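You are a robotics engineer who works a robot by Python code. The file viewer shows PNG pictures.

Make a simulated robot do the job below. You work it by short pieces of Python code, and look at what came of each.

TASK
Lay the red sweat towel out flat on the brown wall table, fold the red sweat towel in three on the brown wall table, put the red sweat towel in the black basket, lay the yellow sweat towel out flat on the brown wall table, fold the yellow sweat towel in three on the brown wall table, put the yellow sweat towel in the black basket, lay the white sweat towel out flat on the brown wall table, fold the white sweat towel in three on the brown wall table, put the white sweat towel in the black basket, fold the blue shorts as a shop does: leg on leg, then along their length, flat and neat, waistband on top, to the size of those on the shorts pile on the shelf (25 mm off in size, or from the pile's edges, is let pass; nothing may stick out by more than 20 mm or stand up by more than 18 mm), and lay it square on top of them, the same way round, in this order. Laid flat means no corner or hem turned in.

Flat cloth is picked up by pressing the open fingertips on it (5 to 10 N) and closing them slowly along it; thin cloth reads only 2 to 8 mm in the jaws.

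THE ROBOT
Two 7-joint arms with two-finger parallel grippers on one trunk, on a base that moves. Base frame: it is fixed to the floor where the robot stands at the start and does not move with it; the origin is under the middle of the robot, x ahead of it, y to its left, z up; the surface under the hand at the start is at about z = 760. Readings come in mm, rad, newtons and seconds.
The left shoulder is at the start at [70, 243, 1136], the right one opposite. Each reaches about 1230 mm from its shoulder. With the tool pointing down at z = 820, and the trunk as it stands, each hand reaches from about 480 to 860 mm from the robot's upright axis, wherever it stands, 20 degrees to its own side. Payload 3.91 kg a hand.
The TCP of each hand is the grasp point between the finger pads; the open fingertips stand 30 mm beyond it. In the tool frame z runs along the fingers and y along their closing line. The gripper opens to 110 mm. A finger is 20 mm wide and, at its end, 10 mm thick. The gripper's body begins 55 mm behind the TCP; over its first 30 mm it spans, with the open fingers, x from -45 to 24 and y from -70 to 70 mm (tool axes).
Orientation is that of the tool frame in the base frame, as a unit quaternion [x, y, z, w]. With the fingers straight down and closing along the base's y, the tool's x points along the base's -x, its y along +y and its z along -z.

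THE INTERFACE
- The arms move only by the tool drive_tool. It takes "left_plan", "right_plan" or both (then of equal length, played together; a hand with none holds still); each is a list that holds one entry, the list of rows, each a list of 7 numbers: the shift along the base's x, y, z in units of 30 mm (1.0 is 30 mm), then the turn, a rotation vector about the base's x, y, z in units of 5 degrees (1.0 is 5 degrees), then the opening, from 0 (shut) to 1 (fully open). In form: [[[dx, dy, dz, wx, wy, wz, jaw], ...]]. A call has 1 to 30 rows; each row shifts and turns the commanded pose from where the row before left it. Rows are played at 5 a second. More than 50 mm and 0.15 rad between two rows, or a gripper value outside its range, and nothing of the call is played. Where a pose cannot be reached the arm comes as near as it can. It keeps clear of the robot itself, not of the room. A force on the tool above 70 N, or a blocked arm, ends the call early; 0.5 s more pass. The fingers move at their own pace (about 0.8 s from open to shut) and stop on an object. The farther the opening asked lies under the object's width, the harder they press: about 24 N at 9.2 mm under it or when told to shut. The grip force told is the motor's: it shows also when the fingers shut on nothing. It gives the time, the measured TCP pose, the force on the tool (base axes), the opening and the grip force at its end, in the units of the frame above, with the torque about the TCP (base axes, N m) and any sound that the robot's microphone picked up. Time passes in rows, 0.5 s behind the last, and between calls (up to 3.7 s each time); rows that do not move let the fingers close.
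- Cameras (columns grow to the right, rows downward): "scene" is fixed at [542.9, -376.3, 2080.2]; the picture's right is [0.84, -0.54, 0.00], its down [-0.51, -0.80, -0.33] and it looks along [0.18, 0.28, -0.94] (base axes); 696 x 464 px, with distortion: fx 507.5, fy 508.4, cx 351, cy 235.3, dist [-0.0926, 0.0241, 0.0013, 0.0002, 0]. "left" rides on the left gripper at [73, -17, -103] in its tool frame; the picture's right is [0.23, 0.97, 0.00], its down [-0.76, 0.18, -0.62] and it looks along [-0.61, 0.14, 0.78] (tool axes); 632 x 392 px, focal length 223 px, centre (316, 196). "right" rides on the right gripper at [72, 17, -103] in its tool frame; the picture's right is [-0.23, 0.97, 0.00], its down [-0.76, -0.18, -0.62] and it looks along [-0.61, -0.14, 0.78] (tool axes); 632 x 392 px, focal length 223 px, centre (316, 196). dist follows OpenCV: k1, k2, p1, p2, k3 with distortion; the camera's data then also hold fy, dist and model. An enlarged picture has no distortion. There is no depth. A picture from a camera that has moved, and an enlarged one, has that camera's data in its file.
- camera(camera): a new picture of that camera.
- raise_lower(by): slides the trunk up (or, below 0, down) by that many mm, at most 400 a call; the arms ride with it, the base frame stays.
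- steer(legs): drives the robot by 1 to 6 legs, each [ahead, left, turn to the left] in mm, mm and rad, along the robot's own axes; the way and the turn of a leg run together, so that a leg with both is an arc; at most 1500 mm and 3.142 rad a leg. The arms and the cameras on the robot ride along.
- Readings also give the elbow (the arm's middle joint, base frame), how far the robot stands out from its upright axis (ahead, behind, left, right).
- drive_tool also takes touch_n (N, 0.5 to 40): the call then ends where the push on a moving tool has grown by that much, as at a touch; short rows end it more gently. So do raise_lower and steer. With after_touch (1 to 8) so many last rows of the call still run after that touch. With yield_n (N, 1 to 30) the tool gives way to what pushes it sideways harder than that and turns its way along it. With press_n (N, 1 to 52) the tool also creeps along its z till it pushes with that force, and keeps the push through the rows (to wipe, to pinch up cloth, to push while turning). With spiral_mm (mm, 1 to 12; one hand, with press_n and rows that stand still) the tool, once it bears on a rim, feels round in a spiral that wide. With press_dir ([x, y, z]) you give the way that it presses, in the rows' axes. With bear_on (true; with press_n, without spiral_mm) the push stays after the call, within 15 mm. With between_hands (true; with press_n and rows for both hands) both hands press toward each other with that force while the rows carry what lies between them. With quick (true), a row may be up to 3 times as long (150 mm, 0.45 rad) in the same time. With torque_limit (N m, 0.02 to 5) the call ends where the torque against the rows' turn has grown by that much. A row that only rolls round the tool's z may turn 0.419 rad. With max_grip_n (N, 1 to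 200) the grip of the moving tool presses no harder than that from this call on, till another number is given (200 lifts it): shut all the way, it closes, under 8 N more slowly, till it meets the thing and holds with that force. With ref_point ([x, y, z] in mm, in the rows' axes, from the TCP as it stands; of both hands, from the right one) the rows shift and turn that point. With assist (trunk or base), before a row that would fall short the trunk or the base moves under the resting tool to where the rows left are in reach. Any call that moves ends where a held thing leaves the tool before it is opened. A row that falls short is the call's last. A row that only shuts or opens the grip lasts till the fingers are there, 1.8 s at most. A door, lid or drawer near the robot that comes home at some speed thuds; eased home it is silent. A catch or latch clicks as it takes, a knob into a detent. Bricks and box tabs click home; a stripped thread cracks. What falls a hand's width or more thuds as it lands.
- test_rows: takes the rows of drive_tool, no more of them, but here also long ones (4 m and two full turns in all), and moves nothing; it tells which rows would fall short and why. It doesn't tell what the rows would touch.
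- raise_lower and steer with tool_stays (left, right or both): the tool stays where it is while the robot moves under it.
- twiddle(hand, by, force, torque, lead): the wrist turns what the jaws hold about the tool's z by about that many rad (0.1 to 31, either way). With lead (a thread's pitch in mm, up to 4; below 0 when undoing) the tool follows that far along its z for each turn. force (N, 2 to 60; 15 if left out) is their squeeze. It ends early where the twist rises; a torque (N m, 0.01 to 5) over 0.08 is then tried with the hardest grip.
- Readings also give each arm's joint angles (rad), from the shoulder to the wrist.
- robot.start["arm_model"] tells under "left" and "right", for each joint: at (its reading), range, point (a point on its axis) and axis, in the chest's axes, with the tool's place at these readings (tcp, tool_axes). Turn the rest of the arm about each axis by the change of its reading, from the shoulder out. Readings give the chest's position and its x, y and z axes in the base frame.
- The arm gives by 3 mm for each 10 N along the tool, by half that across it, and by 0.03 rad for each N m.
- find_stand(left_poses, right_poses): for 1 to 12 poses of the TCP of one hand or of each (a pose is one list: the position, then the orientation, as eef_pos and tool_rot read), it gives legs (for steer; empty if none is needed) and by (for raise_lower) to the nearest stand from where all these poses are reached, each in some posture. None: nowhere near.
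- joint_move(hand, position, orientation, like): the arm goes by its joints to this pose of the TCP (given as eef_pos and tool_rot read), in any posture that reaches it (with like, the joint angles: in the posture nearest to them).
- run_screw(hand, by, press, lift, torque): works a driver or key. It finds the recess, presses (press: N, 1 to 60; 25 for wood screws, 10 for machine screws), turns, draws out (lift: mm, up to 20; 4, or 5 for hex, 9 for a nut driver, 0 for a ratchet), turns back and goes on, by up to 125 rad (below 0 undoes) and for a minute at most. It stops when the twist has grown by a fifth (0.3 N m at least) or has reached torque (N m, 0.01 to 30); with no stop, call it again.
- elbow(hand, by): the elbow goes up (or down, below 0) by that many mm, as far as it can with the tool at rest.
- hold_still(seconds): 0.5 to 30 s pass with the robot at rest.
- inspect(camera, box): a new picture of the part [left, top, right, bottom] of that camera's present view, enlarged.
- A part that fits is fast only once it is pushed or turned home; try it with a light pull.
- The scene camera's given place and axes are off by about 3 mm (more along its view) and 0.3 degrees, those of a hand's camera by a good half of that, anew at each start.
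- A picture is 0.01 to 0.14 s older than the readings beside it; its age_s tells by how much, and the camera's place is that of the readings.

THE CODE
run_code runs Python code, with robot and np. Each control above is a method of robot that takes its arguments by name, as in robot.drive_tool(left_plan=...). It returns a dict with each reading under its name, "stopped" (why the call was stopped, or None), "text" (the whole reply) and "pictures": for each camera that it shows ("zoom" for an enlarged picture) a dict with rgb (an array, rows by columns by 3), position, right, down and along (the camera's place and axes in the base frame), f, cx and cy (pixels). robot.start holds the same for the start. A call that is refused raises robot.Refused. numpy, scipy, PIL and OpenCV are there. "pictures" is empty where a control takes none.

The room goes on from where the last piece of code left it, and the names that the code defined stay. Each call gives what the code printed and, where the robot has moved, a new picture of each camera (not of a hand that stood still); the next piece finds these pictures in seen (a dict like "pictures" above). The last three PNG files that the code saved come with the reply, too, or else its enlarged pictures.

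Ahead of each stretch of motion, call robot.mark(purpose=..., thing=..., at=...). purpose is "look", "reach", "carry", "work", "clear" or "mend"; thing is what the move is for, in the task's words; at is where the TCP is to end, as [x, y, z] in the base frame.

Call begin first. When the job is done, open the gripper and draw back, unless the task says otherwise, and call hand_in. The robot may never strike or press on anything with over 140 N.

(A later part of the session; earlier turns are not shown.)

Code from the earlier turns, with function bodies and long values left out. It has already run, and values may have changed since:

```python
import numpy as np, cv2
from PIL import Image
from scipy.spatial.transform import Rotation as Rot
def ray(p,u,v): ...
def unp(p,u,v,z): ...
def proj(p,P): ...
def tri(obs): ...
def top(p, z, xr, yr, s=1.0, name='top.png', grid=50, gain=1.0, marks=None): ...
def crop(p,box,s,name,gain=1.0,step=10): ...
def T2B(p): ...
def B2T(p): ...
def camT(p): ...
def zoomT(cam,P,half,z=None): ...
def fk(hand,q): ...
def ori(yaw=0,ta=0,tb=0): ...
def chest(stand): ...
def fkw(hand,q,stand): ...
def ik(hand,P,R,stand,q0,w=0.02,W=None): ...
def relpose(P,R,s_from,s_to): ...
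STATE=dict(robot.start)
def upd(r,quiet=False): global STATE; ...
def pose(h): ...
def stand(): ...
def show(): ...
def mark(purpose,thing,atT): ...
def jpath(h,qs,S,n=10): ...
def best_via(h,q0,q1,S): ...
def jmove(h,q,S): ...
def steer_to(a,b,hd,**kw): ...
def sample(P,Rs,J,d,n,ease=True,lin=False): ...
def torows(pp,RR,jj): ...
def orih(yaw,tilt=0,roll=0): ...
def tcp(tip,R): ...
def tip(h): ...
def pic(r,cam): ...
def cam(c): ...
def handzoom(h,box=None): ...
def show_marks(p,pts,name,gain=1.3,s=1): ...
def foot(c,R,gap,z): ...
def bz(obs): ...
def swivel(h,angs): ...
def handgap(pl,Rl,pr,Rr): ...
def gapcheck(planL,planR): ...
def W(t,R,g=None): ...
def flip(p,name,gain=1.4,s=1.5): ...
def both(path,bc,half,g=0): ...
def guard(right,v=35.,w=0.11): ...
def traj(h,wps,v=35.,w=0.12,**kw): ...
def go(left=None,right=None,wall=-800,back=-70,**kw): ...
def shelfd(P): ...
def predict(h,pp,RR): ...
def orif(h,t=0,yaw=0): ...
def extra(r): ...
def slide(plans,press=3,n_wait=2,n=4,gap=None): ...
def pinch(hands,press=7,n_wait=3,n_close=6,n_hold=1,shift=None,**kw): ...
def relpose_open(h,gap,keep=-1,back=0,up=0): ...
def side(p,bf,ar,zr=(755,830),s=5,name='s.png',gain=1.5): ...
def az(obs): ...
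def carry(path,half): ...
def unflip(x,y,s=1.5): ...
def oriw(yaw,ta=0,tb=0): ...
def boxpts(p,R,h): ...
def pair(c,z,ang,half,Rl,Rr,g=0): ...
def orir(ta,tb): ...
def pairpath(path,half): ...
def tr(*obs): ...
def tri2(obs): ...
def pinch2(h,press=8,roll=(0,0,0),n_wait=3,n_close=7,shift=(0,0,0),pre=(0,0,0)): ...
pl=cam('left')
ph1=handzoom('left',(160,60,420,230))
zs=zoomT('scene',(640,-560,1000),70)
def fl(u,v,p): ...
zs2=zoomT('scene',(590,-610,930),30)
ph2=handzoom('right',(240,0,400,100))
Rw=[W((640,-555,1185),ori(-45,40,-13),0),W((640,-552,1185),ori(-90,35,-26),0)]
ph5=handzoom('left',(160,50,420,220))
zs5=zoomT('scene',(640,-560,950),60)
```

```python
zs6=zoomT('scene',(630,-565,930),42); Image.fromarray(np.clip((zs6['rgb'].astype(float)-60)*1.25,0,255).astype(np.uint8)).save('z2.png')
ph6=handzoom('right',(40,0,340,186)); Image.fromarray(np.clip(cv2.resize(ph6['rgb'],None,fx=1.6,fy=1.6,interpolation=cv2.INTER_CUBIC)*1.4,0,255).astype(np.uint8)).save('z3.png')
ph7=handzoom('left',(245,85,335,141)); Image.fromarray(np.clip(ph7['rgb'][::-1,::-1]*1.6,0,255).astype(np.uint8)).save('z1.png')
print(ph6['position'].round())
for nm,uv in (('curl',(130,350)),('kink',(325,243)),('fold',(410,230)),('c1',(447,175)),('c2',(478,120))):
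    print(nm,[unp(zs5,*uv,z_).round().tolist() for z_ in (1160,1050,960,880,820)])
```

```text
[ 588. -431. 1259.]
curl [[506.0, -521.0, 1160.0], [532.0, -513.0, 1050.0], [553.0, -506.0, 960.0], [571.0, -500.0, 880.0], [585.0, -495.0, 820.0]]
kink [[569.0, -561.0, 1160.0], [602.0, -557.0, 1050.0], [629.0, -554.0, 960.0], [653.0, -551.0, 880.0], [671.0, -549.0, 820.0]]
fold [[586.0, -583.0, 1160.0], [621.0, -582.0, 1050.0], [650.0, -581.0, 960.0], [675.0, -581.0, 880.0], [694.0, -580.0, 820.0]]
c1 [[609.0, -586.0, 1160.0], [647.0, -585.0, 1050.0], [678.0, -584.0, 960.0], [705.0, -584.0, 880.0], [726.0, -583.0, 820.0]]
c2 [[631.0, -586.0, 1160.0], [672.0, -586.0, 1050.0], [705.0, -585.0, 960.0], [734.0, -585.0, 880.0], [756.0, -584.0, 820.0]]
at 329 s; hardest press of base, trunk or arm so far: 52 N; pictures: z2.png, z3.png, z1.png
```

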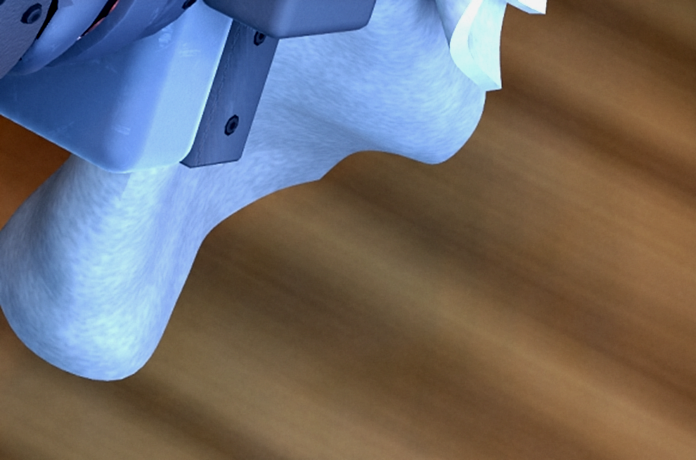

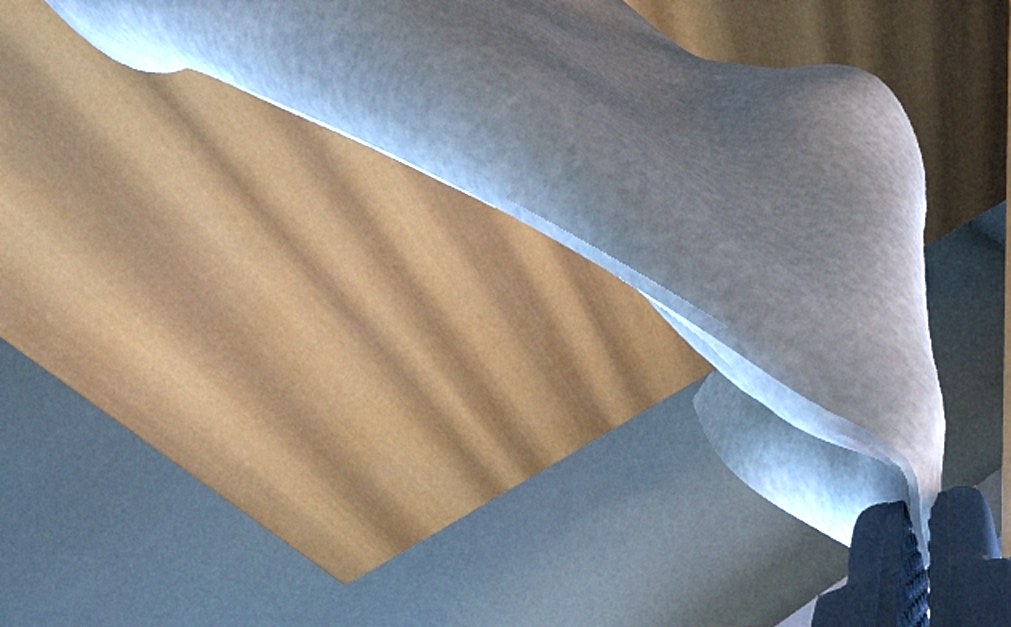

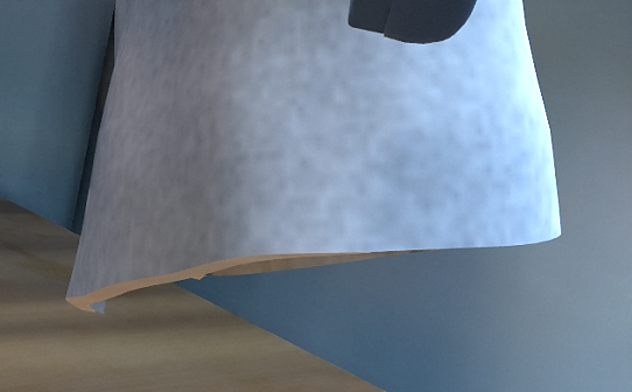

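```python
print('notch-kink',tri2([fl(202,279,ph7),(zs6,322,180)]))
print('low-kink',tri2([fl(103,313,ph7),(zs6,322,180)]))
print('low-fold',tri2([fl(103,313,ph7),(zs5,410,230)]))
print('curl',tri2([fl(560,237,ph7),(zs6,110,380)]))
for nm,uv in (('notch',(202,279)),('low',(103,313)),('lfold',(67,297)),('curl',(560,237))):
    o,d=ray(*fl(*uv,ph7)); d=d/np.linalg.norm(d); print(nm,[(o+d*s).round().tolist() for s in (250,300,350,400,450)])
# K1,K2,K3 rays of the first view, turned with the hand
A0=np.array([640,-560,1181.]);A1=tip('right')
for nm,uv in (('K1',(305,169)),('K2',(304,100)),('K3',(266,76)),('curl0',(212,95))):
    o,d=ray(pl,*uv); d=d/np.linalg.norm(d); Rz=Rot.from_euler('z',-85,degrees=True)
    print(nm,[(A1+Rz.apply(o+d*s-A0)).round().tolist() for s in (250,300,350,400,450)])
```

```text
notch-kink (array([ 658.1, -549.7,  864.2]), [2.5, 2.5])
low-kink (array([ 668.8, -544.3,  850.1]), [5.3, 5.3])
low-fold (array([ 695.3, -575.1,  837.5]), [8.1, 8.1])
curl (array([ 563.4, -523.5,  904.1]), [2.1, 2.1])
notch [[589.0, -475.0, 890.0], [621.0, -511.0, 877.0], [653.0, -548.0, 865.0], [685.0, -584.0, 852.0], [717.0, -620.0, 839.0]]
low [[598.0, -465.0, 883.0], [631.0, -499.0, 869.0], [665.0, -533.0, 855.0], [699.0, -567.0, 841.0], [732.0, -601.0, 826.0]]
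lfold [[602.0, -461.0, 884.0], [636.0, -494.0, 870.0], [671.0, -528.0, 856.0], [705.0, -561.0, 842.0], [740.0, -595.0, 828.0]]
curl [[552.0, -507.0, 907.0], [576.0, -550.0, 898.0], [600.0, -592.0, 889.0], [625.0, -635.0, 880.0], [649.0, -678.0, 871.0]]
K1 [[722.0, -509.0, 959.0], [689.0, -547.0, 960.0], [657.0, -585.0, 961.0], [624.0, -622.0, 963.0], [591.0, -660.0, 964.0]]
K2 [[717.0, -493.0, 890.0], [683.0, -528.0, 877.0], [650.0, -562.0, 865.0], [616.0, -597.0, 852.0], [582.0, -632.0, 839.0]]
K3 [[693.0, -460.0, 878.0], [654.0, -488.0, 863.0], [616.0, -516.0, 848.0], [577.0, -544.0, 833.0], [539.0, -573.0, 818.0]]
curl0 [[664.0, -426.0, 908.0], [619.0, -447.0, 899.0], [575.0, -468.0, 889.0], [531.0, -489.0, 880.0], [486.0, -510.0, 871.0]]
at 329 s; hardest press of base, trunk or arm so far: 52 N; pictures: none, as the robot has not moved
```

```python
Rw=[W((635,-558,1185),ori(-40,40,-14),0),W((625,-565,1185),ori(15,45,-5),0)]
L=[W((575,-385,925),orih(-66,62),36),W((612,-415,895),orih(-82,66),30)]
go(left=L,right=Rw,dry=True,w=0.11); gapcheck(L,Rw)
```

```text
right arm reaches b -805 elbow a [188. 184. 180. 177. 174. 172. 170. 164. 158. 152. 147. 141. 136. 132.
 127.]
left q min [ 0.21  0.49 -1.83  1.69  0.08 -0.76  0.09] max [ 1.02  0.67 -0.95  2.06  0.86  0.05  0.43] err [0. 0.] elbow end [ 488.  221. 1217.] arm-shelf gap 135 lowest body z 853
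right q min [ 0.27 -0.11 -0.27  2.22 -0.51 -1.84  0.14] max [ 0.28  0.5  -0.15  2.33  0.29 -1.66  1.25] err [0. 0.] elbow end [ 127. -750. 1014.] arm-shelf gap 273 lowest body z 1196
rows 18
every row is in reach
hand gaps [184, 181, 179, 181, 187, 194, 200, 208, 216, 228, 241, 251, 253, 256, 261]
at 329 s; hardest press of base, trunk or arm so far: 52 N; pictures: scene
```

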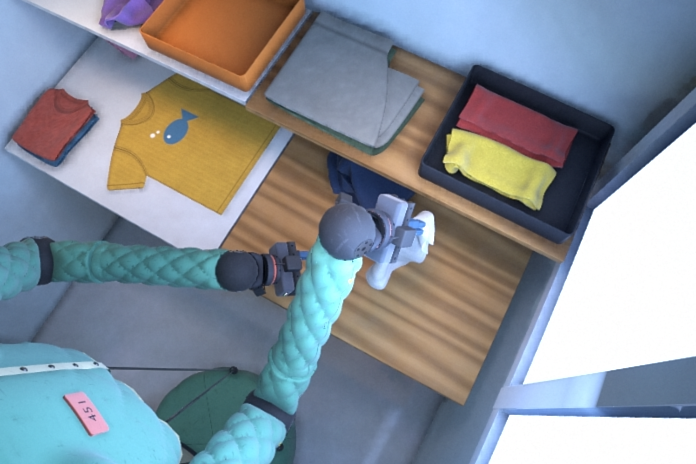

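```python
for (bb,yw,ta,tb) in ((-510,25,42,-20),(-490,35,40,-25),(-520,20,40,-30)):
    Rw=[W((625,(bb-552)/2,1185),ori((yw-90)/2,38,-25),0),W((605,bb,1185),ori(yw,ta,tb),0)]
    L=[W((560,-350,930),orih(-62,56),36),W((595,bb+150,900),orih(-78,52),30)]
    go(left=L,right=Rw,dry=True,w=0.11); gapcheck(L,Rw)
```

```text
right arm reaches b -803 elbow a [189. 186. 184. 182. 180. 179. 179. 179. 179. 178. 178. 178. 178. 179.
 180. 182. 184.]
left q min [ 0.2   0.49 -1.39  1.85  0.08 -0.77 -0.15] max [ 0.72  0.71 -0.95  2.07  0.97 -0.48  0.44] err [0. 0.] elbow end [ 395.  281. 1145.] arm-shelf gap 139 lowest body z 896
right q min [ 0.28 -0.11 -0.56  2.21 -0.52 -1.92  0.04] max [ 0.4   0.5  -0.16  2.35  0.   -1.82  1.25] err [0. 0.] elbow end [ 184. -748. 1032.] arm-shelf gap 273 lowest body z 1192
rows 20
every row is in reach
hand gaps [184, 177, 171, 169, 170, 169, 168, 171, 178, 188, 201, 199, 200, 204, 206]
right arm reaches b -775 elbow a [189. 186. 184. 183. 182. 181. 181. 182. 183. 185. 187. 190. 193. 197.
 201. 205. 207. 205. 203.]
left q min [ 0.2   0.49 -1.4   1.86  0.08 -0.77 -0.18] max [ 0.73  0.74 -0.95  2.07  1.01 -0.46  0.44] err [0. 0.] elbow end [ 391.  296. 1156.] arm-shelf gap 139 lowest body z 896
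right q min [ 0.28 -0.11 -0.61  2.21 -0.52 -2.   -0.22] max [ 0.44  0.44 -0.16  2.33 -0.11 -1.82  1.25] err [0. 0.] elbow end [ 203. -707. 1018.] arm-shelf gap 273 lowest body z 1194
rows 22
every row is in reach
hand gaps [184, 174, 168, 164, 164, 162, 163, 169, 178, 191, 193, 193, 196, 198, 193]
right arm reaches b -790 elbow a [189. 186. 183. 181. 180. 178. 177. 177. 178. 180. 182. 184. 187. 190.
 193. 196. 197.]
left q min [ 0.2   0.49 -1.39  1.84  0.08 -0.77 -0.14] max [ 0.72  0.71 -0.95  2.07  0.96 -0.49  0.44] err [0. 0.] elbow end [ 397.  273. 1140.] arm-shelf gap 139 lowest body z 896
right q min [ 0.28 -0.11 -0.62  2.21 -0.52 -2.    0.03] max [ 0.42  0.47 -0.16  2.32 -0.17 -1.82  1.25] err [0. 0.] elbow end [ 197. -735. 1030.] arm-shelf gap 273 lowest body z 1190
rows 20
every row is in reach
hand gaps [184, 177, 173, 171, 173, 172, 172, 174, 179, 187, 198, 197, 194, 194, 193]
at 329 s; hardest press of base, trunk or arm so far: 52 N; pictures: scene
```

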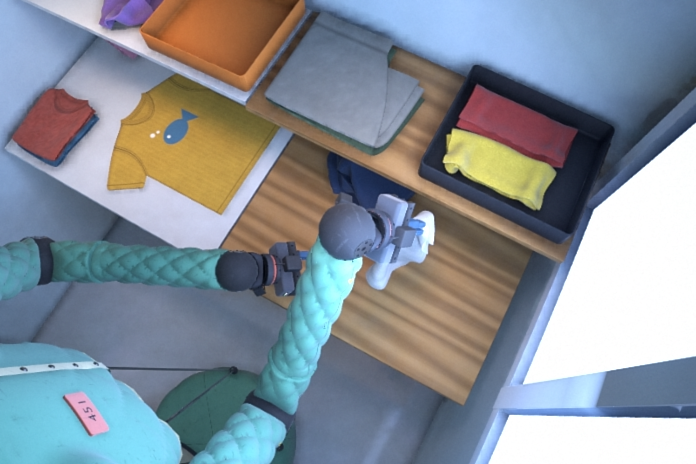

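```python
Rw=[W((625,-521,1185),ori(-27,40,-25),0),W((610,-490,1185),ori(35,44,-24),0)]
L=[W((560,-352,930),orih(-62,56),36),W((590,-362,895),orih(-76,52),30)]
mark('reach','white sweat towel',(585,-340,913))
go(left=L,right=Rw,w=0.11,tail=3)
ph5=handzoom('left',(186,40,446,201)); Image.fromarray(np.clip(ph5['rgb'][::-1,::-1]*1.6,0,255).astype(np.uint8)).save('z1.png')
zs5=zoomT('scene',(610,-490,900),50); Image.fromarray((zs5['rgb']*0.9).astype(np.uint8)).save('z2.png')
```

```text
Traceback (most recent call last):
  File "code158", line 4, in <module>
    go(left=L,right=Rw,w=0.11,tail=3)
    ~~^^^^^^^^^^^^^^^^^^^^^^^^^^^^^^^
  File "code39", line 22, in go
    elif m<wall or ea.min()<back: raise RuntimeError('too near: wall %d back %d'%(m,ea.min()))
                                  ^^^^^^^^^^^^^^^^^^^^^^^^^^^^^^^^^^^^^^^^^^^^^^^^^^^^^^^^^^^^
RuntimeError: too near: wall -814 back 175
at 329 s; hardest press of base, trunk or arm so far: 52 N; pictures: none, as the robot has not moved
```

```python
def endstate(h,wps):
    t=traj(h,wps); pp,RR,_=sample(*t,max(6,int(t[3].sum())),False); S=stand(); q=np.array(STATE[h+'_joint angles']); Q=[]
    for i in range(1,len(pp)):
        q,e,er=ik(h,pp[i],RR[i].as_matrix(),S,q,w=0.01); Q.append(q)
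    return np.array(Q),fkw(h,q,S)[2][3]
for bb in (-480,-420):
  for yw in (15,30):
    for ta,tb in ((46,10),(46,-10),(44,-24),(55,-10)):
        Rw=[W((630,(bb-552)/2,1185),ori((yw-90)/2,(35+ta)/2,(tb-26)/2),0),W((620,bb,1185),ori(yw,ta,tb),0)]
        Q,e=endstate('right',Rw); print(bb,yw,ta,tb,round(guard(Rw)[0]),e.round(),Q[-1].round(2))
```

```text
-480 15 46 10 -746 [ 130. -691.  984.] [ 0.25  0.38 -0.27  2.34  0.39 -1.6   0.18]
-480 15 46 -10 -764 [ 170. -709. 1005.] [ 0.34  0.42 -0.49  2.35  0.06 -1.77  0.21]
-480 15 44 -24 -762 [ 202. -707. 1018.] [ 0.42  0.42 -0.63  2.31 -0.16 -1.92  0.17]
-480 15 55 -10 -790 [ 138. -735. 1008.] [ 0.29  0.48 -0.52  2.37 -0.04 -1.58  0.28]
-480 30 46 10 -793 [ 133. -738. 1008.] [ 0.28  0.48 -0.33  2.34  0.44 -1.55  0.02]
-480 30 46 -10 -803 [ 179. -748. 1030.] [ 0.39  0.5  -0.55  2.35  0.11 -1.76  0.04]
-480 30 44 -24 -795 [ 215. -740. 1042.] [ 0.47  0.48 -0.69  2.31 -0.1  -1.93 -0.01]
-480 30 55 -10 -827 [ 150. -772. 1035.] [ 0.35  0.56 -0.59  2.37  0.   -1.58  0.11]
-420 15 46 10 -714 [ 154. -659.  978.] [ 0.28  0.32 -0.39  2.35  0.29 -1.63  0.24]
-420 15 46 -10 -723 [ 198. -668.  998.] [ 0.38  0.34 -0.59  2.33 -0.04 -1.82  0.24]
-420 15 44 -24 -717 [ 230. -662. 1011.] [ 0.45  0.33 -0.72  2.28 -0.24 -1.97  0.19]
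-420 15 55 -10 -749 [ 169. -694.  998.] [ 0.34  0.4  -0.64  2.35 -0.13 -1.65  0.31]
-420 30 46 10 -760 [ 162. -705. 1001.] [ 0.32  0.41 -0.45  2.34  0.33 -1.6   0.08]
-420 30 46 -10 -760 [ 211. -705. 1021.] [ 0.44  0.41 -0.65  2.33  0.02 -1.82  0.07]
-420 30 44 -24 -749 [ 246. -694. 1034.] [ 0.51  0.39 -0.78  2.29 -0.17 -1.99  0.01]
-420 30 55 -10 -785 [ 185. -730. 1022.] [ 0.4   0.47 -0.7   2.35 -0.09 -1.66  0.13]
at 329 s; hardest press of base, trunk or arm so far: 52 N; pictures: none, as the robot has not moved
```

```python
Rw=[W((630,-491,1185),ori(-30,40,-18),0),W((620,-430,1185),ori(30,46,-10),0)]
L=[W((565,-325,930),orih(-60,56),36),W((595,-305,895),orih(-74,52),30)]
go(left=L,right=Rw,w=0.11,dry=True); gapcheck(L,Rw)
mark('reach','white sweat towel',(588,-282,913))
go(left=L,right=Rw,w=0.11,tail=3)
ph5=handzoom('left',(186,40,446,201)); Image.fromarray(np.clip(ph5['rgb'][::-1,::-1]*1.6,0,255).astype(np.uint8)).save('z1.png')
zs5=zoomT('scene',(620,-430,900),50); Image.fromarray((zs5['rgb']*0.9).astype(np.uint8)).save('z2.png')
```

```text
right arm reaches b -767 elbow a [188. 184. 182. 180. 179. 178. 179. 180. 182. 182. 183. 184. 186. 189.
 192. 196. 201. 206.]
left q min [ 0.2   0.49 -1.36  1.9   0.08 -0.77 -0.1 ] max [ 0.67  0.79 -0.95  2.08  0.92 -0.45  0.44] err [0. 0.] elbow end [ 365.  322. 1155.] arm-shelf gap 152 lowest body z 891
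right q min [ 0.28 -0.11 -0.63  2.21 -0.52 -1.89  0.07] max [ 0.43  0.42 -0.16  2.33  0.04 -1.81  1.25] err [0. 0.] elbow end [ 206. -712. 1022.] arm-shelf gap 273 lowest body z 1192
rows 21
every row is in reach
hand gaps [184, 175, 170, 166, 168, 168, 169, 174, 180, 189, 199, 197, 197, 199, 203]
t 334.5 stopped None stand [ -41.9 -231.6   -7.5 1466.1]
  l tcp [ 589.1 -282.3  913.9] z [ 0.22 -0.76 -0.62] y [0.96 0.28 0.  ] gap 31.6 g 0.2 F [-0.3  0.6  0.7] elb [ 354.  319. 1142.] q [ 0.63  0.78 -1.3   1.94  0.86 -0.5  -0.07]
  r tcp [ 597.6 -426.9 1202.2] z [ 0.71 -0.16 -0.68] y [-0.29  0.82 -0.49] gap 3.4 g 23.2 F [ 0.2 -0.  -0.2] elb [ 212. -706. 1021.] q [ 0.44  0.4  -0.64  2.35  0.02 -1.84  0.07]
["left joints allow a turn about the tool's z of: [5.236, -4.014]", "right joints allow a turn about the tool's z of: [1.571, -4.538]", 'hardest press of base, trunk or arm so far: 52 N', 'stops so far: 2']
at 336 s; hardest press of base, trunk or arm so far: 52 N; pictures: scene, right, left, z1.png, z2.png
```

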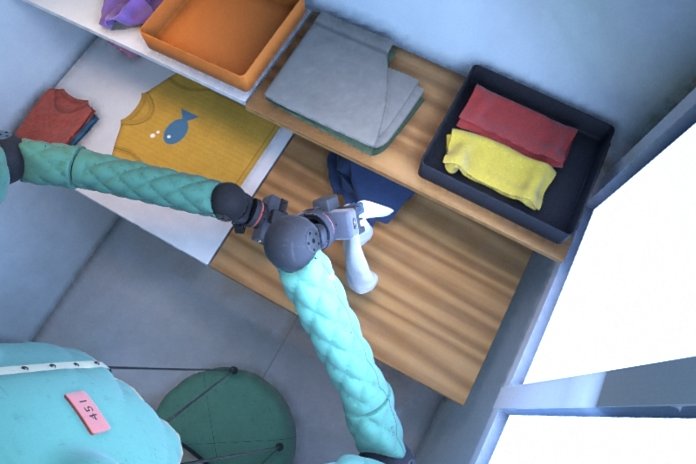

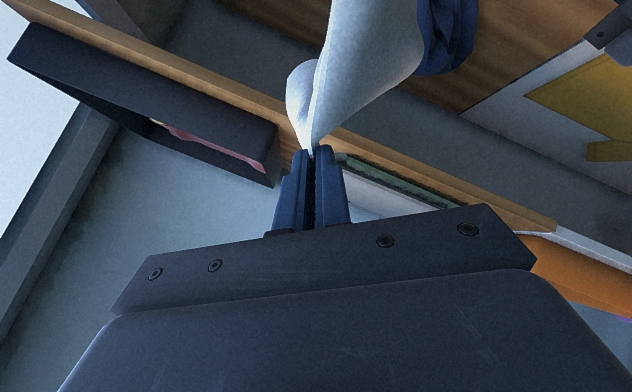

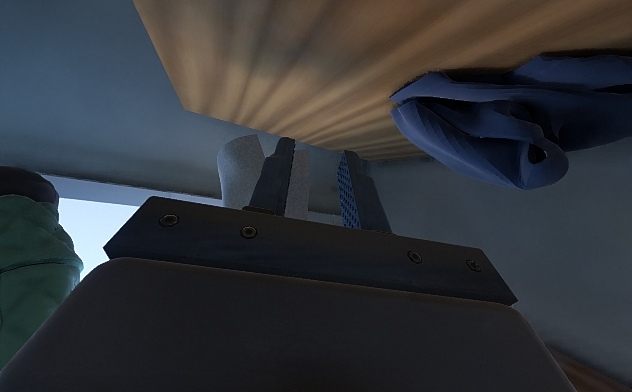

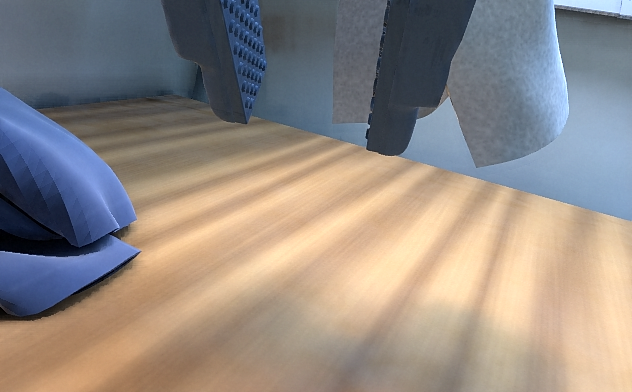

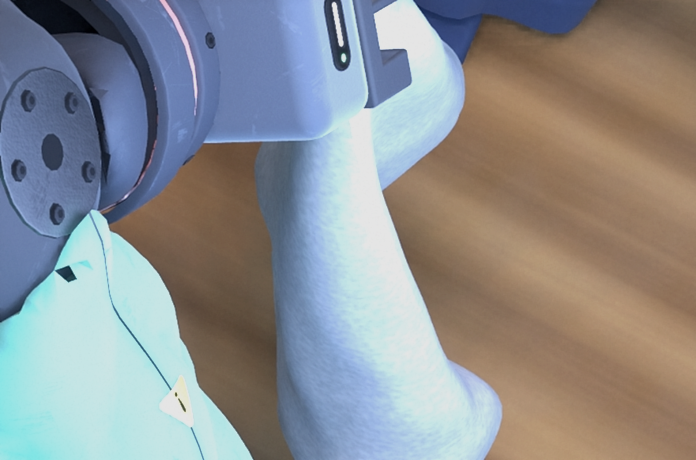

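```python
ph8=handzoom('left',(215,115,345,196)); Image.fromarray(np.clip(ph8['rgb'][::-1,::-1]*2.2,0,255).astype(np.uint8)).save('z1.png')
print(tip('right').round(),ph5['position'].round())
for nm,uv in (('K2',(333,122)),('K2up',(337,0)),('K3',(477,167)),('curl',(568,115))):
    o,d=ray(*fl(*uv,ph5)); d=d/np.linalg.norm(d); print(nm,[(o+d*s).round().tolist() for s in (200,230,260,290,320,350)])
for nm,uv in (('fold',(462,100)),('curl',(500,410))):
    print(nm,[unp(zs5,*uv,z_).round().tolist() for z_ in (1050,960,900,860)])
```

```text
[ 619. -432. 1182.] [ 538. -166.  920.]
K2 [[606.0, -349.0, 880.0], [616.0, -377.0, 874.0], [626.0, -405.0, 869.0], [636.0, -432.0, 863.0], [647.0, -460.0, 857.0], [657.0, -487.0, 851.0]]
K2up [[613.0, -351.0, 924.0], [624.0, -378.0, 925.0], [636.0, -406.0, 925.0], [647.0, -434.0, 926.0], [658.0, -462.0, 927.0], [670.0, -490.0, 927.0]]
K3 [[555.0, -360.0, 876.0], [558.0, -389.0, 869.0], [561.0, -418.0, 863.0], [563.0, -447.0, 856.0], [566.0, -477.0, 850.0], [569.0, -506.0, 843.0]]
curl [[531.0, -364.0, 900.0], [530.0, -394.0, 897.0], [528.0, -424.0, 894.0], [527.0, -454.0, 891.0], [526.0, -484.0, 888.0], [525.0, -514.0, 885.0]]
fold [[633.0, -460.0, 1050.0], [663.0, -448.0, 960.0], [682.0, -441.0, 900.0], [695.0, -435.0, 860.0]]
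curl [[551.0, -516.0, 1050.0], [574.0, -509.0, 960.0], [589.0, -505.0, 900.0], [599.0, -502.0, 860.0]]
at 336 s; hardest press of base, trunk or arm so far: 52 N; pictures: z1.png
```

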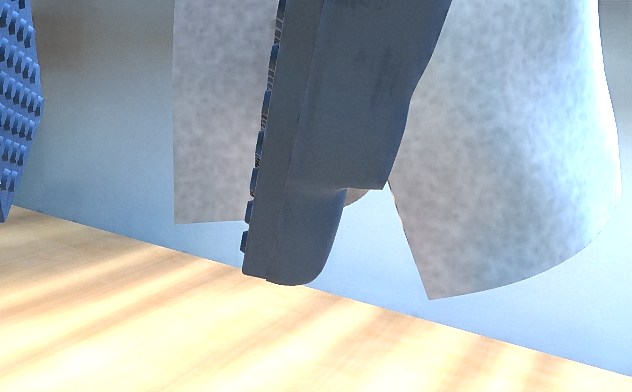

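```python
L=[W((625,-345,888),orih(-81,52),46),W((634,-385,882),orih(-86,52),50)]
go(left=L,dry=True,v=22)
mark('reach','white sweat towel',(632,-362,900))
go(left=L,v=22,tail=2)
ph9=handzoom('left',(206,70,426,206)); Image.fromarray(np.clip(ph9['rgb'][::-1,::-1]*2.0,0,255).astype(np.uint8)).save('z1.png')
```

```text
left q min [ 0.67  0.63 -1.46  1.68  0.97 -0.47 -0.6 ] max [ 0.82  0.78 -1.35  1.88  1.4  -0.44 -0.16] err [0. 0.] elbow end [ 435.  241. 1157.] arm-shelf gap 88 lowest body z 878
rows 7
every row is in reach
t 337.6 stopped None stand [ -41.9 -231.6   -7.5 1465.6]
  l tcp [ 632.8 -361.3  900.5] z [ 0.06 -0.79 -0.61] y [1.   0.07 0.  ] gap 49.8 g 0.1 F [0.2 0.8 0.5] elb [ 440.  241. 1166.] q [ 0.85  0.64 -1.49  1.73  1.31 -0.46 -0.48]
  r tcp [ 597.5 -427.6 1202.3] z [ 0.71 -0.16 -0.69] y [-0.29  0.82 -0.49] gap 3.4 g 23.9 F [-0.   0.1 -0.3] elb [ 212. -706. 1021.] q [ 0.44  0.4  -0.64  2.35  0.02 -1.84  0.07]
["left joints allow a turn about the tool's z of: [6.283, -4.189]", 'hardest press of base, trunk or arm so far: 52 N', 'stops so far: 2']
at 338 s; hardest press of base, trunk or arm so far: 52 N; pictures: scene, left, z1.png
```

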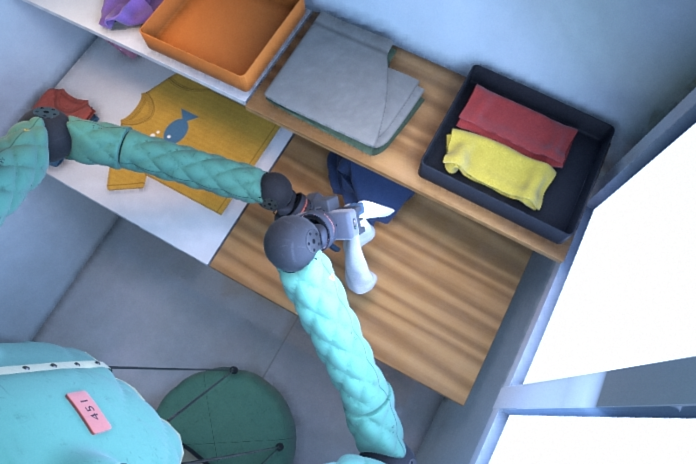

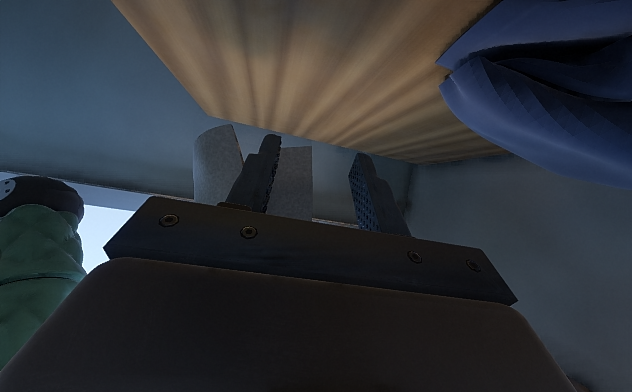

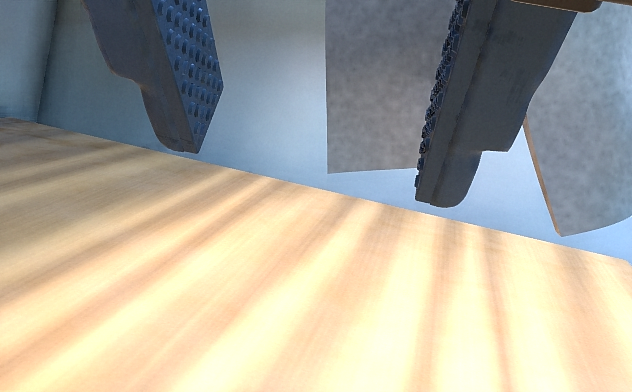

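```python
print('K2',tri2([fl(328,173,ph9),fl(175,224,ph8)]))
print('K3',tri2([fl(562,237,ph9),fl(429,299,ph8)]))
K2=tri2([fl(328,173,ph9),fl(175,224,ph8)])[0]
for uv,p_ in (((415,168),ph9),((245,220),ph8)):
    print([unp(*fl(*uv,p_),z_).round().tolist() for z_ in (K2[2]-3,K2[2],K2[2]+3,K2[2]+6)])
print(ph9['position'].round(),tip('left').round())
```

```text
K2 (array([ 637.6, -437.1,  860.5]), [0.7, 0.7])
K3 (array([ 568.4, -425.4,  861.1]), [0.0, 0.0])
[[613.0, -498.0, 858.0], [612.0, -482.0, 860.0], [612.0, -466.0, 864.0], [612.0, -449.0, 866.0]]
[[631.0, -478.0, 858.0], [627.0, -463.0, 860.0], [622.0, -448.0, 864.0], [617.0, -433.0, 866.0]]
[ 606. -236.  906.] [ 635. -385.  882.]
at 338 s; hardest press of base, trunk or arm so far: 52 N; pictures: none, as the robot has not moved
```

```python
def plane(p,a,b):
    o,d1=ray(*fl(*a,p)); _,d2=ray(*fl(*b,p)); n=np.cross(d1,d2); return o,n/np.linalg.norm(n)
def line3(pl1,pl2):
    d=np.cross(pl1[1],pl2[1]); return d/d[2]
print('K3 hem per mm up',line3(plane(ph9,(562,237),(525,120)),plane(ph8,(429,299),(388,181))).round(2))
print('K2 hem per mm up',line3(plane(ph9,(328,173),(325,0)),plane(ph8,(175,224),(174,0))).round(2))
pr=cam('right'); print(pr['position'].round())
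for uv in ((420,50),(417,0),(330,0),(288,90)):
    print(uv,[unp(pr,*uv,z_).round().tolist() for z_ in (1150,1100,1050,1000,950)])
```

```text
K3 hem per mm up [0.52 0.19 1.  ]
K2 hem per mm up [ 0.21 -0.03  1.  ]
[ 472. -437. 1226.]
(420, 50) [[544.0, -414.0, 1150.0], [591.0, -398.0, 1100.0], [638.0, -382.0, 1050.0], [685.0, -367.0, 1000.0], [732.0, -351.0, 950.0]]
(417, 0) [[529.0, -424.0, 1150.0], [567.0, -416.0, 1100.0], [605.0, -407.0, 1050.0], [642.0, -399.0, 1000.0], [680.0, -390.0, 950.0]]
(330, 0) [[541.0, -451.0, 1150.0], [587.0, -459.0, 1100.0], [633.0, -468.0, 1050.0], [678.0, -477.0, 1000.0], [724.0, -486.0, 950.0]]
(288, 90) [[607.0, -465.0, 1150.0], [697.0, -484.0, 1100.0], [786.0, -502.0, 1050.0], [875.0, -521.0, 1000.0], [964.0, -540.0, 950.0]]
at 338 s; hardest press of base, trunk or arm so far: 52 N; pictures: none, as the robot has not moved
```

```python
R=orih(-88,68)
L=[W((632,-415,878),orih(-87,63),50),W((630,-440,875),R,50),W((629,-459,873),R,50)]
go(left=L,dry=True,v=16,w=0.08)
mark('reach','white sweat towel',(628,-431,884))
go(left=L,v=16,w=0.08,tail=1)
ph9=handzoom('left',(206,70,426,206)); Image.fromarray(np.clip(ph9['rgb'][::-1,::-1]*2.0,0,255).astype(np.uint8)).save('z1.png')
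```

```text
left q min [ 0.61  0.48 -1.47  1.53  1.45 -0.45 -1.23] max [ 0.83  0.62 -1.22  1.67  1.85 -0.41 -0.64] err [0. 0.] elbow end [ 385.  178. 1069.] arm-shelf gap 90 lowest body z 826
rows 8
every row is in reach
t 340.5 stopped None stand [ -41.9 -231.6   -7.5 1466.4]
  l tcp [ 628.9 -432.1  884.6] z [ 0.03 -0.92 -0.38] y [ 1.    0.04 -0.  ] gap 49.8 g 0.1 F [0.1 0.2 1.3] elb [ 402.  185. 1090.] q [ 0.68  0.51 -1.32  1.58  1.81 -0.37 -1.13]
  r tcp [ 597.6 -428.2 1202.1] z [ 0.71 -0.16 -0.69] y [-0.29  0.82 -0.49] gap 3.4 g 24.4 F [-0.   0.1 -0.2] elb [ 211. -706. 1022.] q [ 0.44  0.4  -0.64  2.35  0.02 -1.84  0.07]
["left joints allow a turn about the tool's z of: [1.745, -4.887]", 'hardest press of base, trunk or arm so far: 52 N', 'stops so far: 2']
at 341 s; hardest press of base, trunk or arm so far: 52 N; pictures: scene, left, z1.png
```

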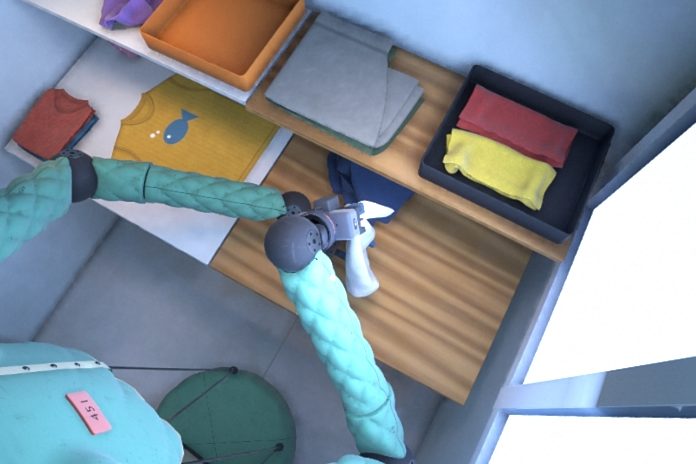

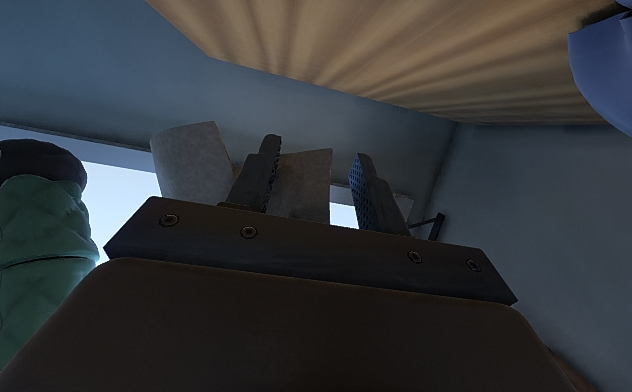

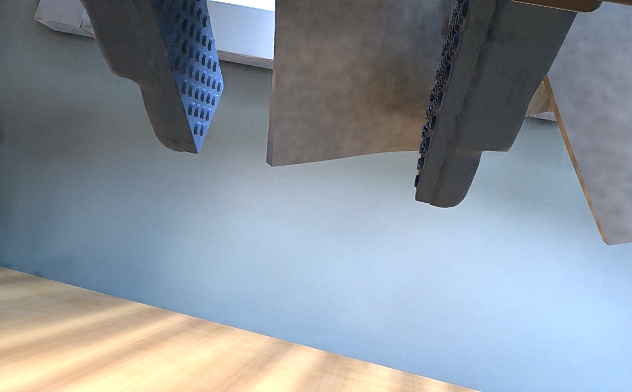

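```python
uv=proj(ph9,K2); print(np.array([631,391])-uv)
o,d=ray(*fl(271,165,ph9)); d/=np.linalg.norm(d); print([(o+d*s).round().tolist() for s in (110,120,130,140,150,160)])
```

```text
[250.59 168.08]
[[629.0, -417.0, 861.0], [631.0, -426.0, 861.0], [633.0, -436.0, 862.0], [636.0, -446.0, 862.0], [638.0, -456.0, 863.0], [640.0, -466.0, 863.0]]
at 341 s; hardest press of base, trunk or arm so far: 52 N; pictures: none, as the robot has not moved
```

```python
go(left=[W((630,-461,873),R,0)],n=5,ease=False,tail=2)
ph9=handzoom('left',(206,70,426,206)); Image.fromarray(np.clip(ph9['rgb'][::-1,::-1]*2.0,0,255).astype(np.uint8)).save('z1.png')
```

```text
t 344.3 stopped None stand [ -41.9 -231.6   -7.5 1466.4]
  l tcp [ 629.8 -433.7  884. ] z [ 0.03 -0.93 -0.37] y [1.   0.03 0.  ] gap 3.1 g 23.8 F [0.2 0.1 1.1] elb [ 401.  182. 1088.] q [ 0.67  0.5  -1.31  1.58  1.82 -0.38 -1.14]
  r tcp [ 597.5 -428.1 1202.1] z [ 0.71 -0.16 -0.69] y [-0.29  0.82 -0.49] gap 3.4 g 23.7 F [ 0.1  0.2 -0.2] elb [ 211. -706. 1022.] q [ 0.44  0.4  -0.64  2.35  0.02 -1.84  0.07]
["left joints allow a turn about the tool's z of: [1.745, -4.887]", 'hardest press of base, trunk or arm so far: 52 N', 'stops so far: 2']
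at 345 s; hardest press of base, trunk or arm so far: 52 N; pictures: scene, left, z1.png
```

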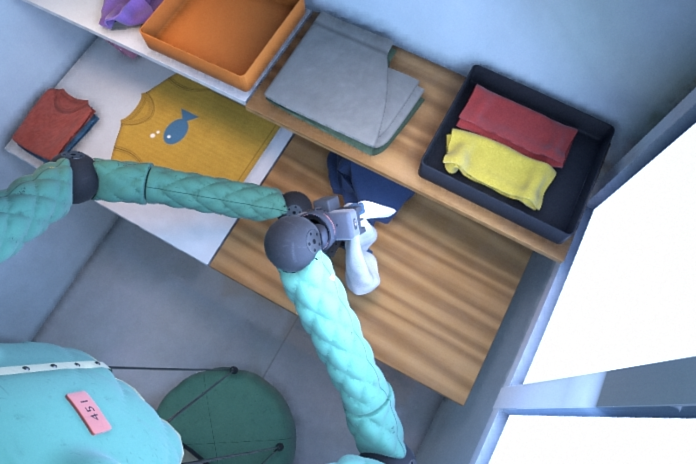

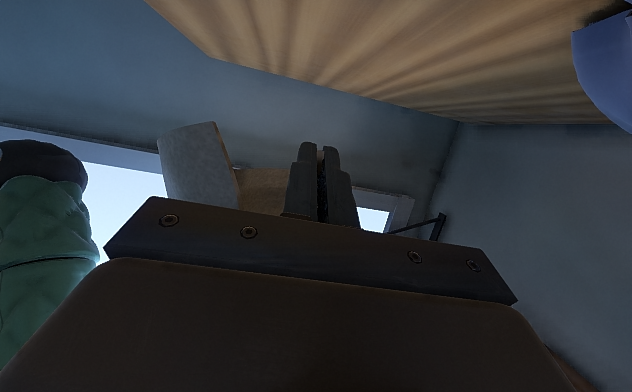

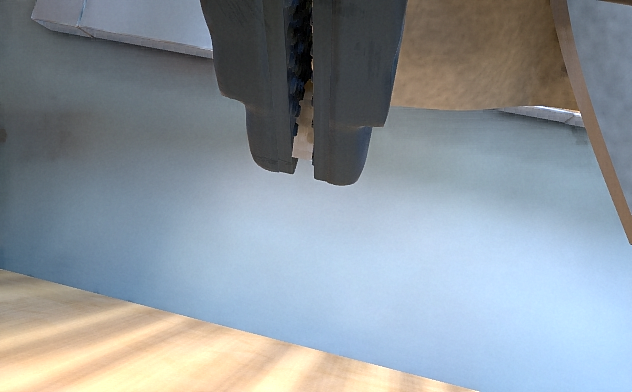

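```python
L=[W((625,-420,895),orih(-88,62),0),W((605,-340,970),ori(-88,8,-45),0),W((580,-290,1070),ori(-88,18,-30),0)]
Rw=[W((615,-445,1178),ori(22,45,-10),0),W((598,-500,1140),ori(-10,42,-8),0),W((580,-545,1080),ori(-40,38,-5),0)]
go(left=L,right=Rw,dry=True,v=25,w=0.11); gapcheck(L,Rw)
print([round(np.linalg.norm((l[0]+30*l[1][:,2])-(r[0]+30*r[1][:,2]))) for l,r in zip(L,Rw)])
```

```text
right arm reaches b -758 elbow a [190. 174. 158. 142. 127. 112.  98.  85.  72.  60.  48.]
left q min [ 0.66  0.5  -1.43  1.54  0.8  -1.07 -1.18] max [ 0.94  0.82 -1.29  2.22  1.85 -0.4  -0.  ] err [0. 0.] elbow end [ 430.  326. 1241.] arm-shelf gap 93 lowest body z 833
right q min [ 0.04  0.13 -0.62  2.31  0.02 -1.81  0.08] max [ 0.42  0.42 -0.12  2.35  0.04 -1.68  0.74] err [0. 0.] elbow end [  48. -555.  931.] arm-shelf gap 280 lowest body z 1113
rows 15
every row is in reach
hand gaps [209, 196, 184, 174, 165, 157, 150, 145, 141, 140, 141, 147, 154, 153, 155]
[284, 234, 255]
at 346 s; hardest press of base, trunk or arm so far: 52 N; pictures: scene
```

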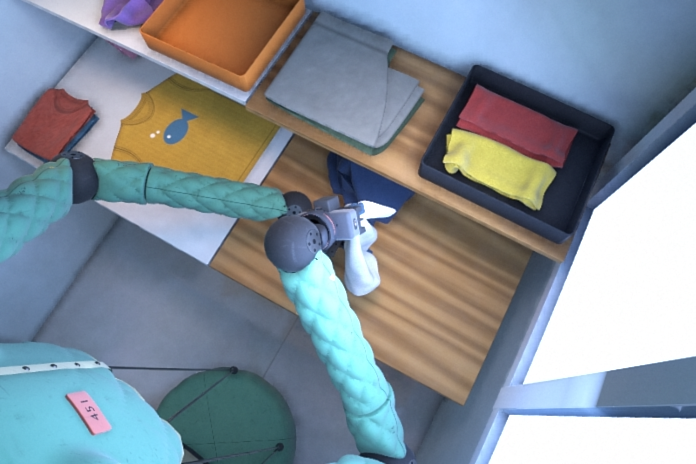

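```python
mark('work','white sweat towel',(570,-415,1100))
go(left=L,right=Rw,v=25,w=0.11,tail=3)
zs5=zoomT('scene',(600,-420,950),80); Image.fromarray((zs5['rgb']*0.9).astype(np.uint8)).save('z2.png')
```

```text
t 350.4 stopped None stand [ -41.9 -231.6   -7.5 1466. ]
  l tcp [ 572.2 -275.8 1094.8] z [ 0.3  -0.49 -0.82] y [0.95 0.11 0.28] gap 3.1 g 23.5 F [-0.3  0.1  0.3] elb [ 451.  316. 1269.] q [ 1.04  0.81 -1.46  2.25  0.78 -1.06  0.09]
  r tcp [ 560.4 -543.9 1100.6] z [ 0.61 -0.08 -0.79] y [0.53 0.79 0.33] gap 3.4 g 23.5 F [ 0.1  0.2 -0.2] elb [  48. -565.  933.] q [ 0.05  0.14 -0.11  2.33  0.06 -1.69  0.74]
["left joints allow a turn about the tool's z of: [4.189, -4.014]", "right joints allow a turn about the tool's z of: [0.698, -5.585]", 'hardest press of base, trunk or arm so far: 52 N', 'stops so far: 2']
at 351 s; hardest press of base, trunk or arm so far: 52 N; pictures: scene, right, left, z2.png
```

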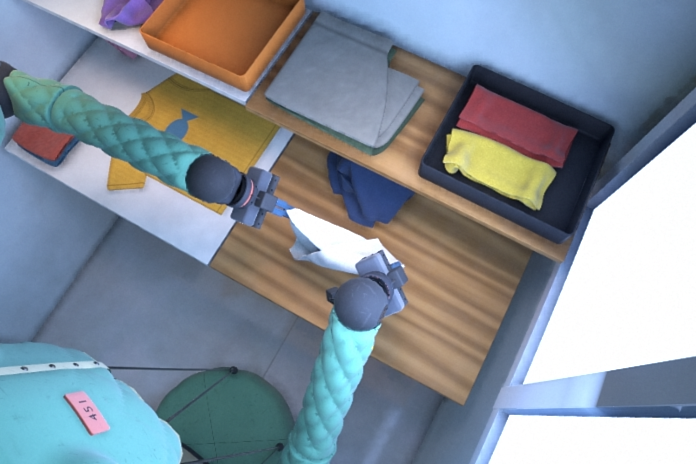

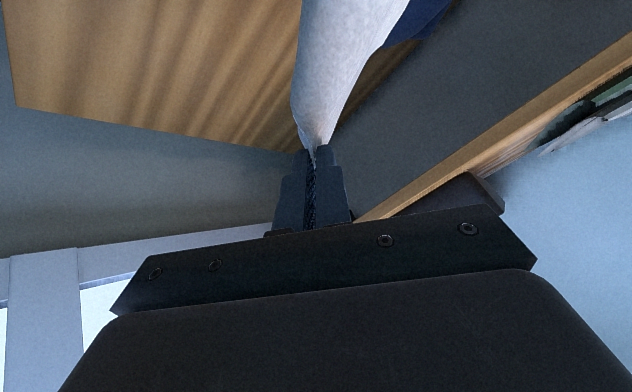

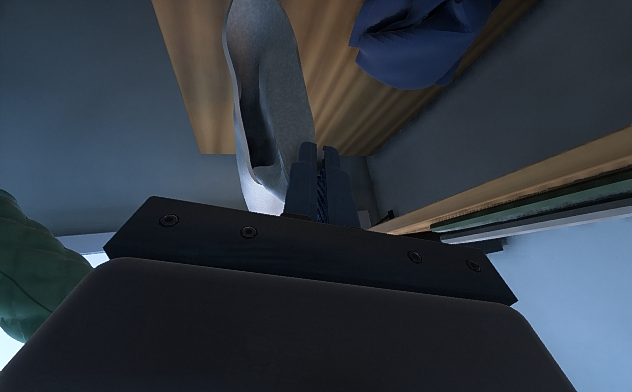

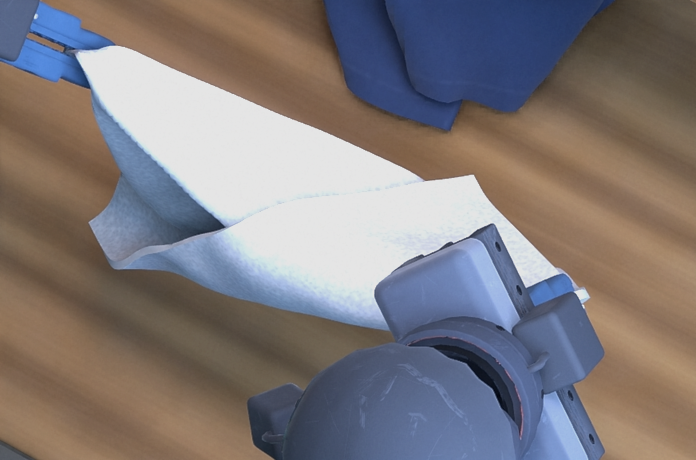

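```python
pa=handzoom('left',(130,0,490,223)); Image.fromarray(np.clip(cv2.resize(pa['rgb'][::-1,::-1],None,fx=1.5,fy=1.5,interpolation=cv2.INTER_CUBIC)*1.8,0,255).astype(np.uint8)).save('z1.png')
pb=handzoom('right',(210,0,490,174)); Image.fromarray(np.clip(cv2.resize(pb['rgb'][::-1,::-1],None,fx=1.5,fy=1.5,interpolation=cv2.INTER_CUBIC)*1.2,0,255).astype(np.uint8)).save('z3.png')
zs6=zoomT('scene',(590,-500,1050),40); im=zs6['rgb'].astype(float); Image.fromarray(np.clip((im-120)*1.85,0,255).astype(np.uint8)).save('z2.png')
print(pa['position'].round(),pb['position'].round())
for nm,uv in (('c',(474,176)),('K3',(90,222)),('x',(225,228)),('y',(420,180))):
    print(nm,[unp(zs5,*uv,z_).round().tolist() for z_ in (1080,1050,1000,950,900,850)])
```

```text
[ 528. -164. 1138.] [ 463. -478. 1150.]
c [[618.0, -479.0, 1080.0], [628.0, -476.0, 1050.0], [644.0, -470.0, 1000.0], [660.0, -465.0, 950.0], [677.0, -459.0, 900.0], [693.0, -453.0, 850.0]]
K3 [[510.0, -329.0, 1080.0], [517.0, -321.0, 1050.0], [528.0, -308.0, 1000.0], [538.0, -295.0, 950.0], [549.0, -282.0, 900.0], [560.0, -269.0, 850.0]]
x [[538.0, -387.0, 1080.0], [546.0, -381.0, 1050.0], [558.0, -371.0, 1000.0], [570.0, -361.0, 950.0], [582.0, -350.0, 900.0], [595.0, -340.0, 850.0]]
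y [[604.0, -457.0, 1080.0], [613.0, -453.0, 1050.0], [629.0, -447.0, 1000.0], [644.0, -440.0, 950.0], [660.0, -433.0, 900.0], [676.0, -427.0, 850.0]]
at 351 s; hardest press of base, trunk or arm so far: 52 N; pictures: z1.png, z3.png, z2.png
```

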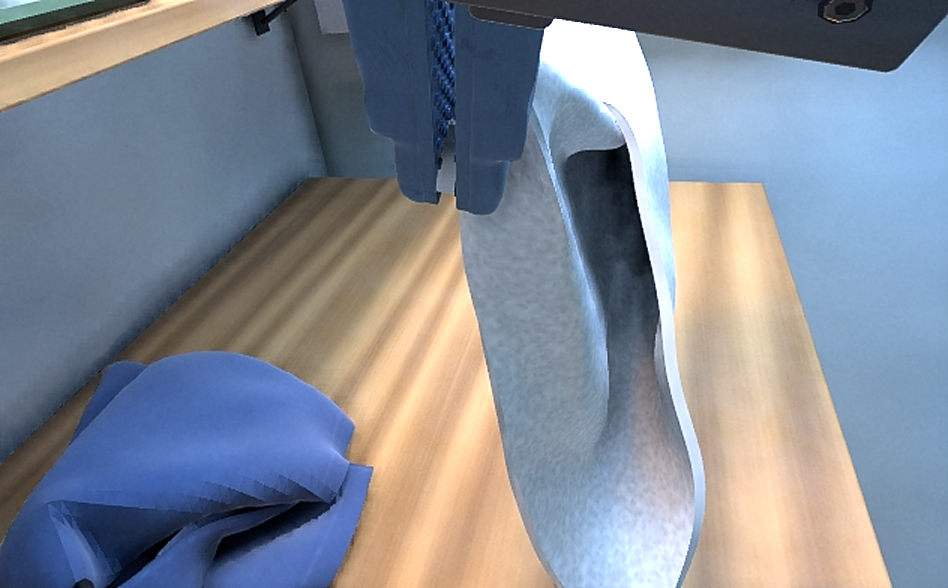

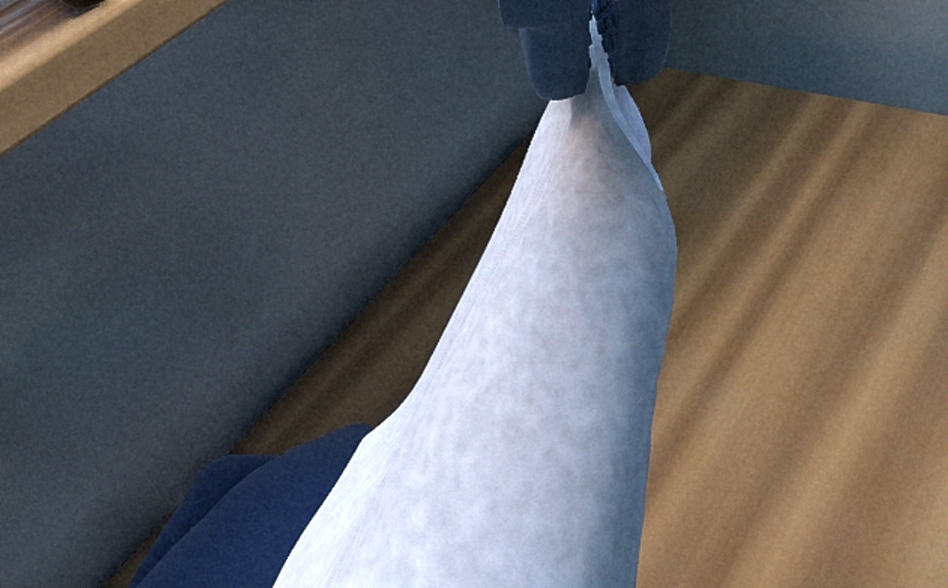

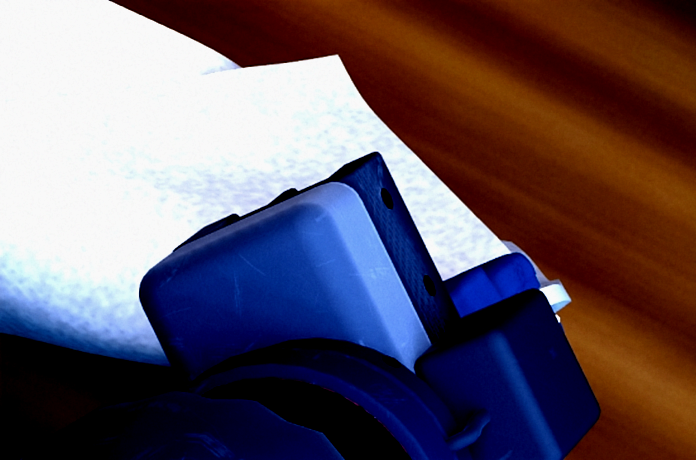

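```python
L=[W((590,-345,1185),ori(-88,25,-30),0),W((600,-380,1190),ori(-88,28,-28),0),W((600,-380,1190),ori(-88,28,-28),0)]
Rw=[W((570,-520,1005),ori(-20,45,0),0),W((555,-535,975),ori(-10,50,0),45),W((500,-540,905),orih(12,56),45)]
go(left=L,right=Rw,dry=True,v=25,w=0.11); gapcheck(L,Rw)
```

```text
right arm reaches b -815 elbow a [  17.  -12.  -38.  -65.  -92. -117. -139. -157.]
left q min [ 1.05  0.63 -1.45  2.23  0.73 -1.28  0.07] max [ 1.19  0.83 -1.39  2.28  0.83 -1.03  0.2 ] err [0. 0.] elbow end [ 524.  231. 1303.] arm-shelf gap 223 lowest body z 1123
right q min [-0.34  0.14 -0.27  2.17  0.04 -1.65  0.3 ] max [ 0.03  0.6  -0.13  2.31  0.18 -0.67  0.74] err [0. 0.] elbow end [-158. -759. 1027.] arm-shelf gap 277 lowest body z 890
rows 13
every row is in reach
hand gaps [155, 151, 150, 150, 157, 161, 159, 155, 159, 171, 187, 203, 219, 238, 257]
at 351 s; hardest press of base, trunk or arm so far: 52 N; pictures: scene
```

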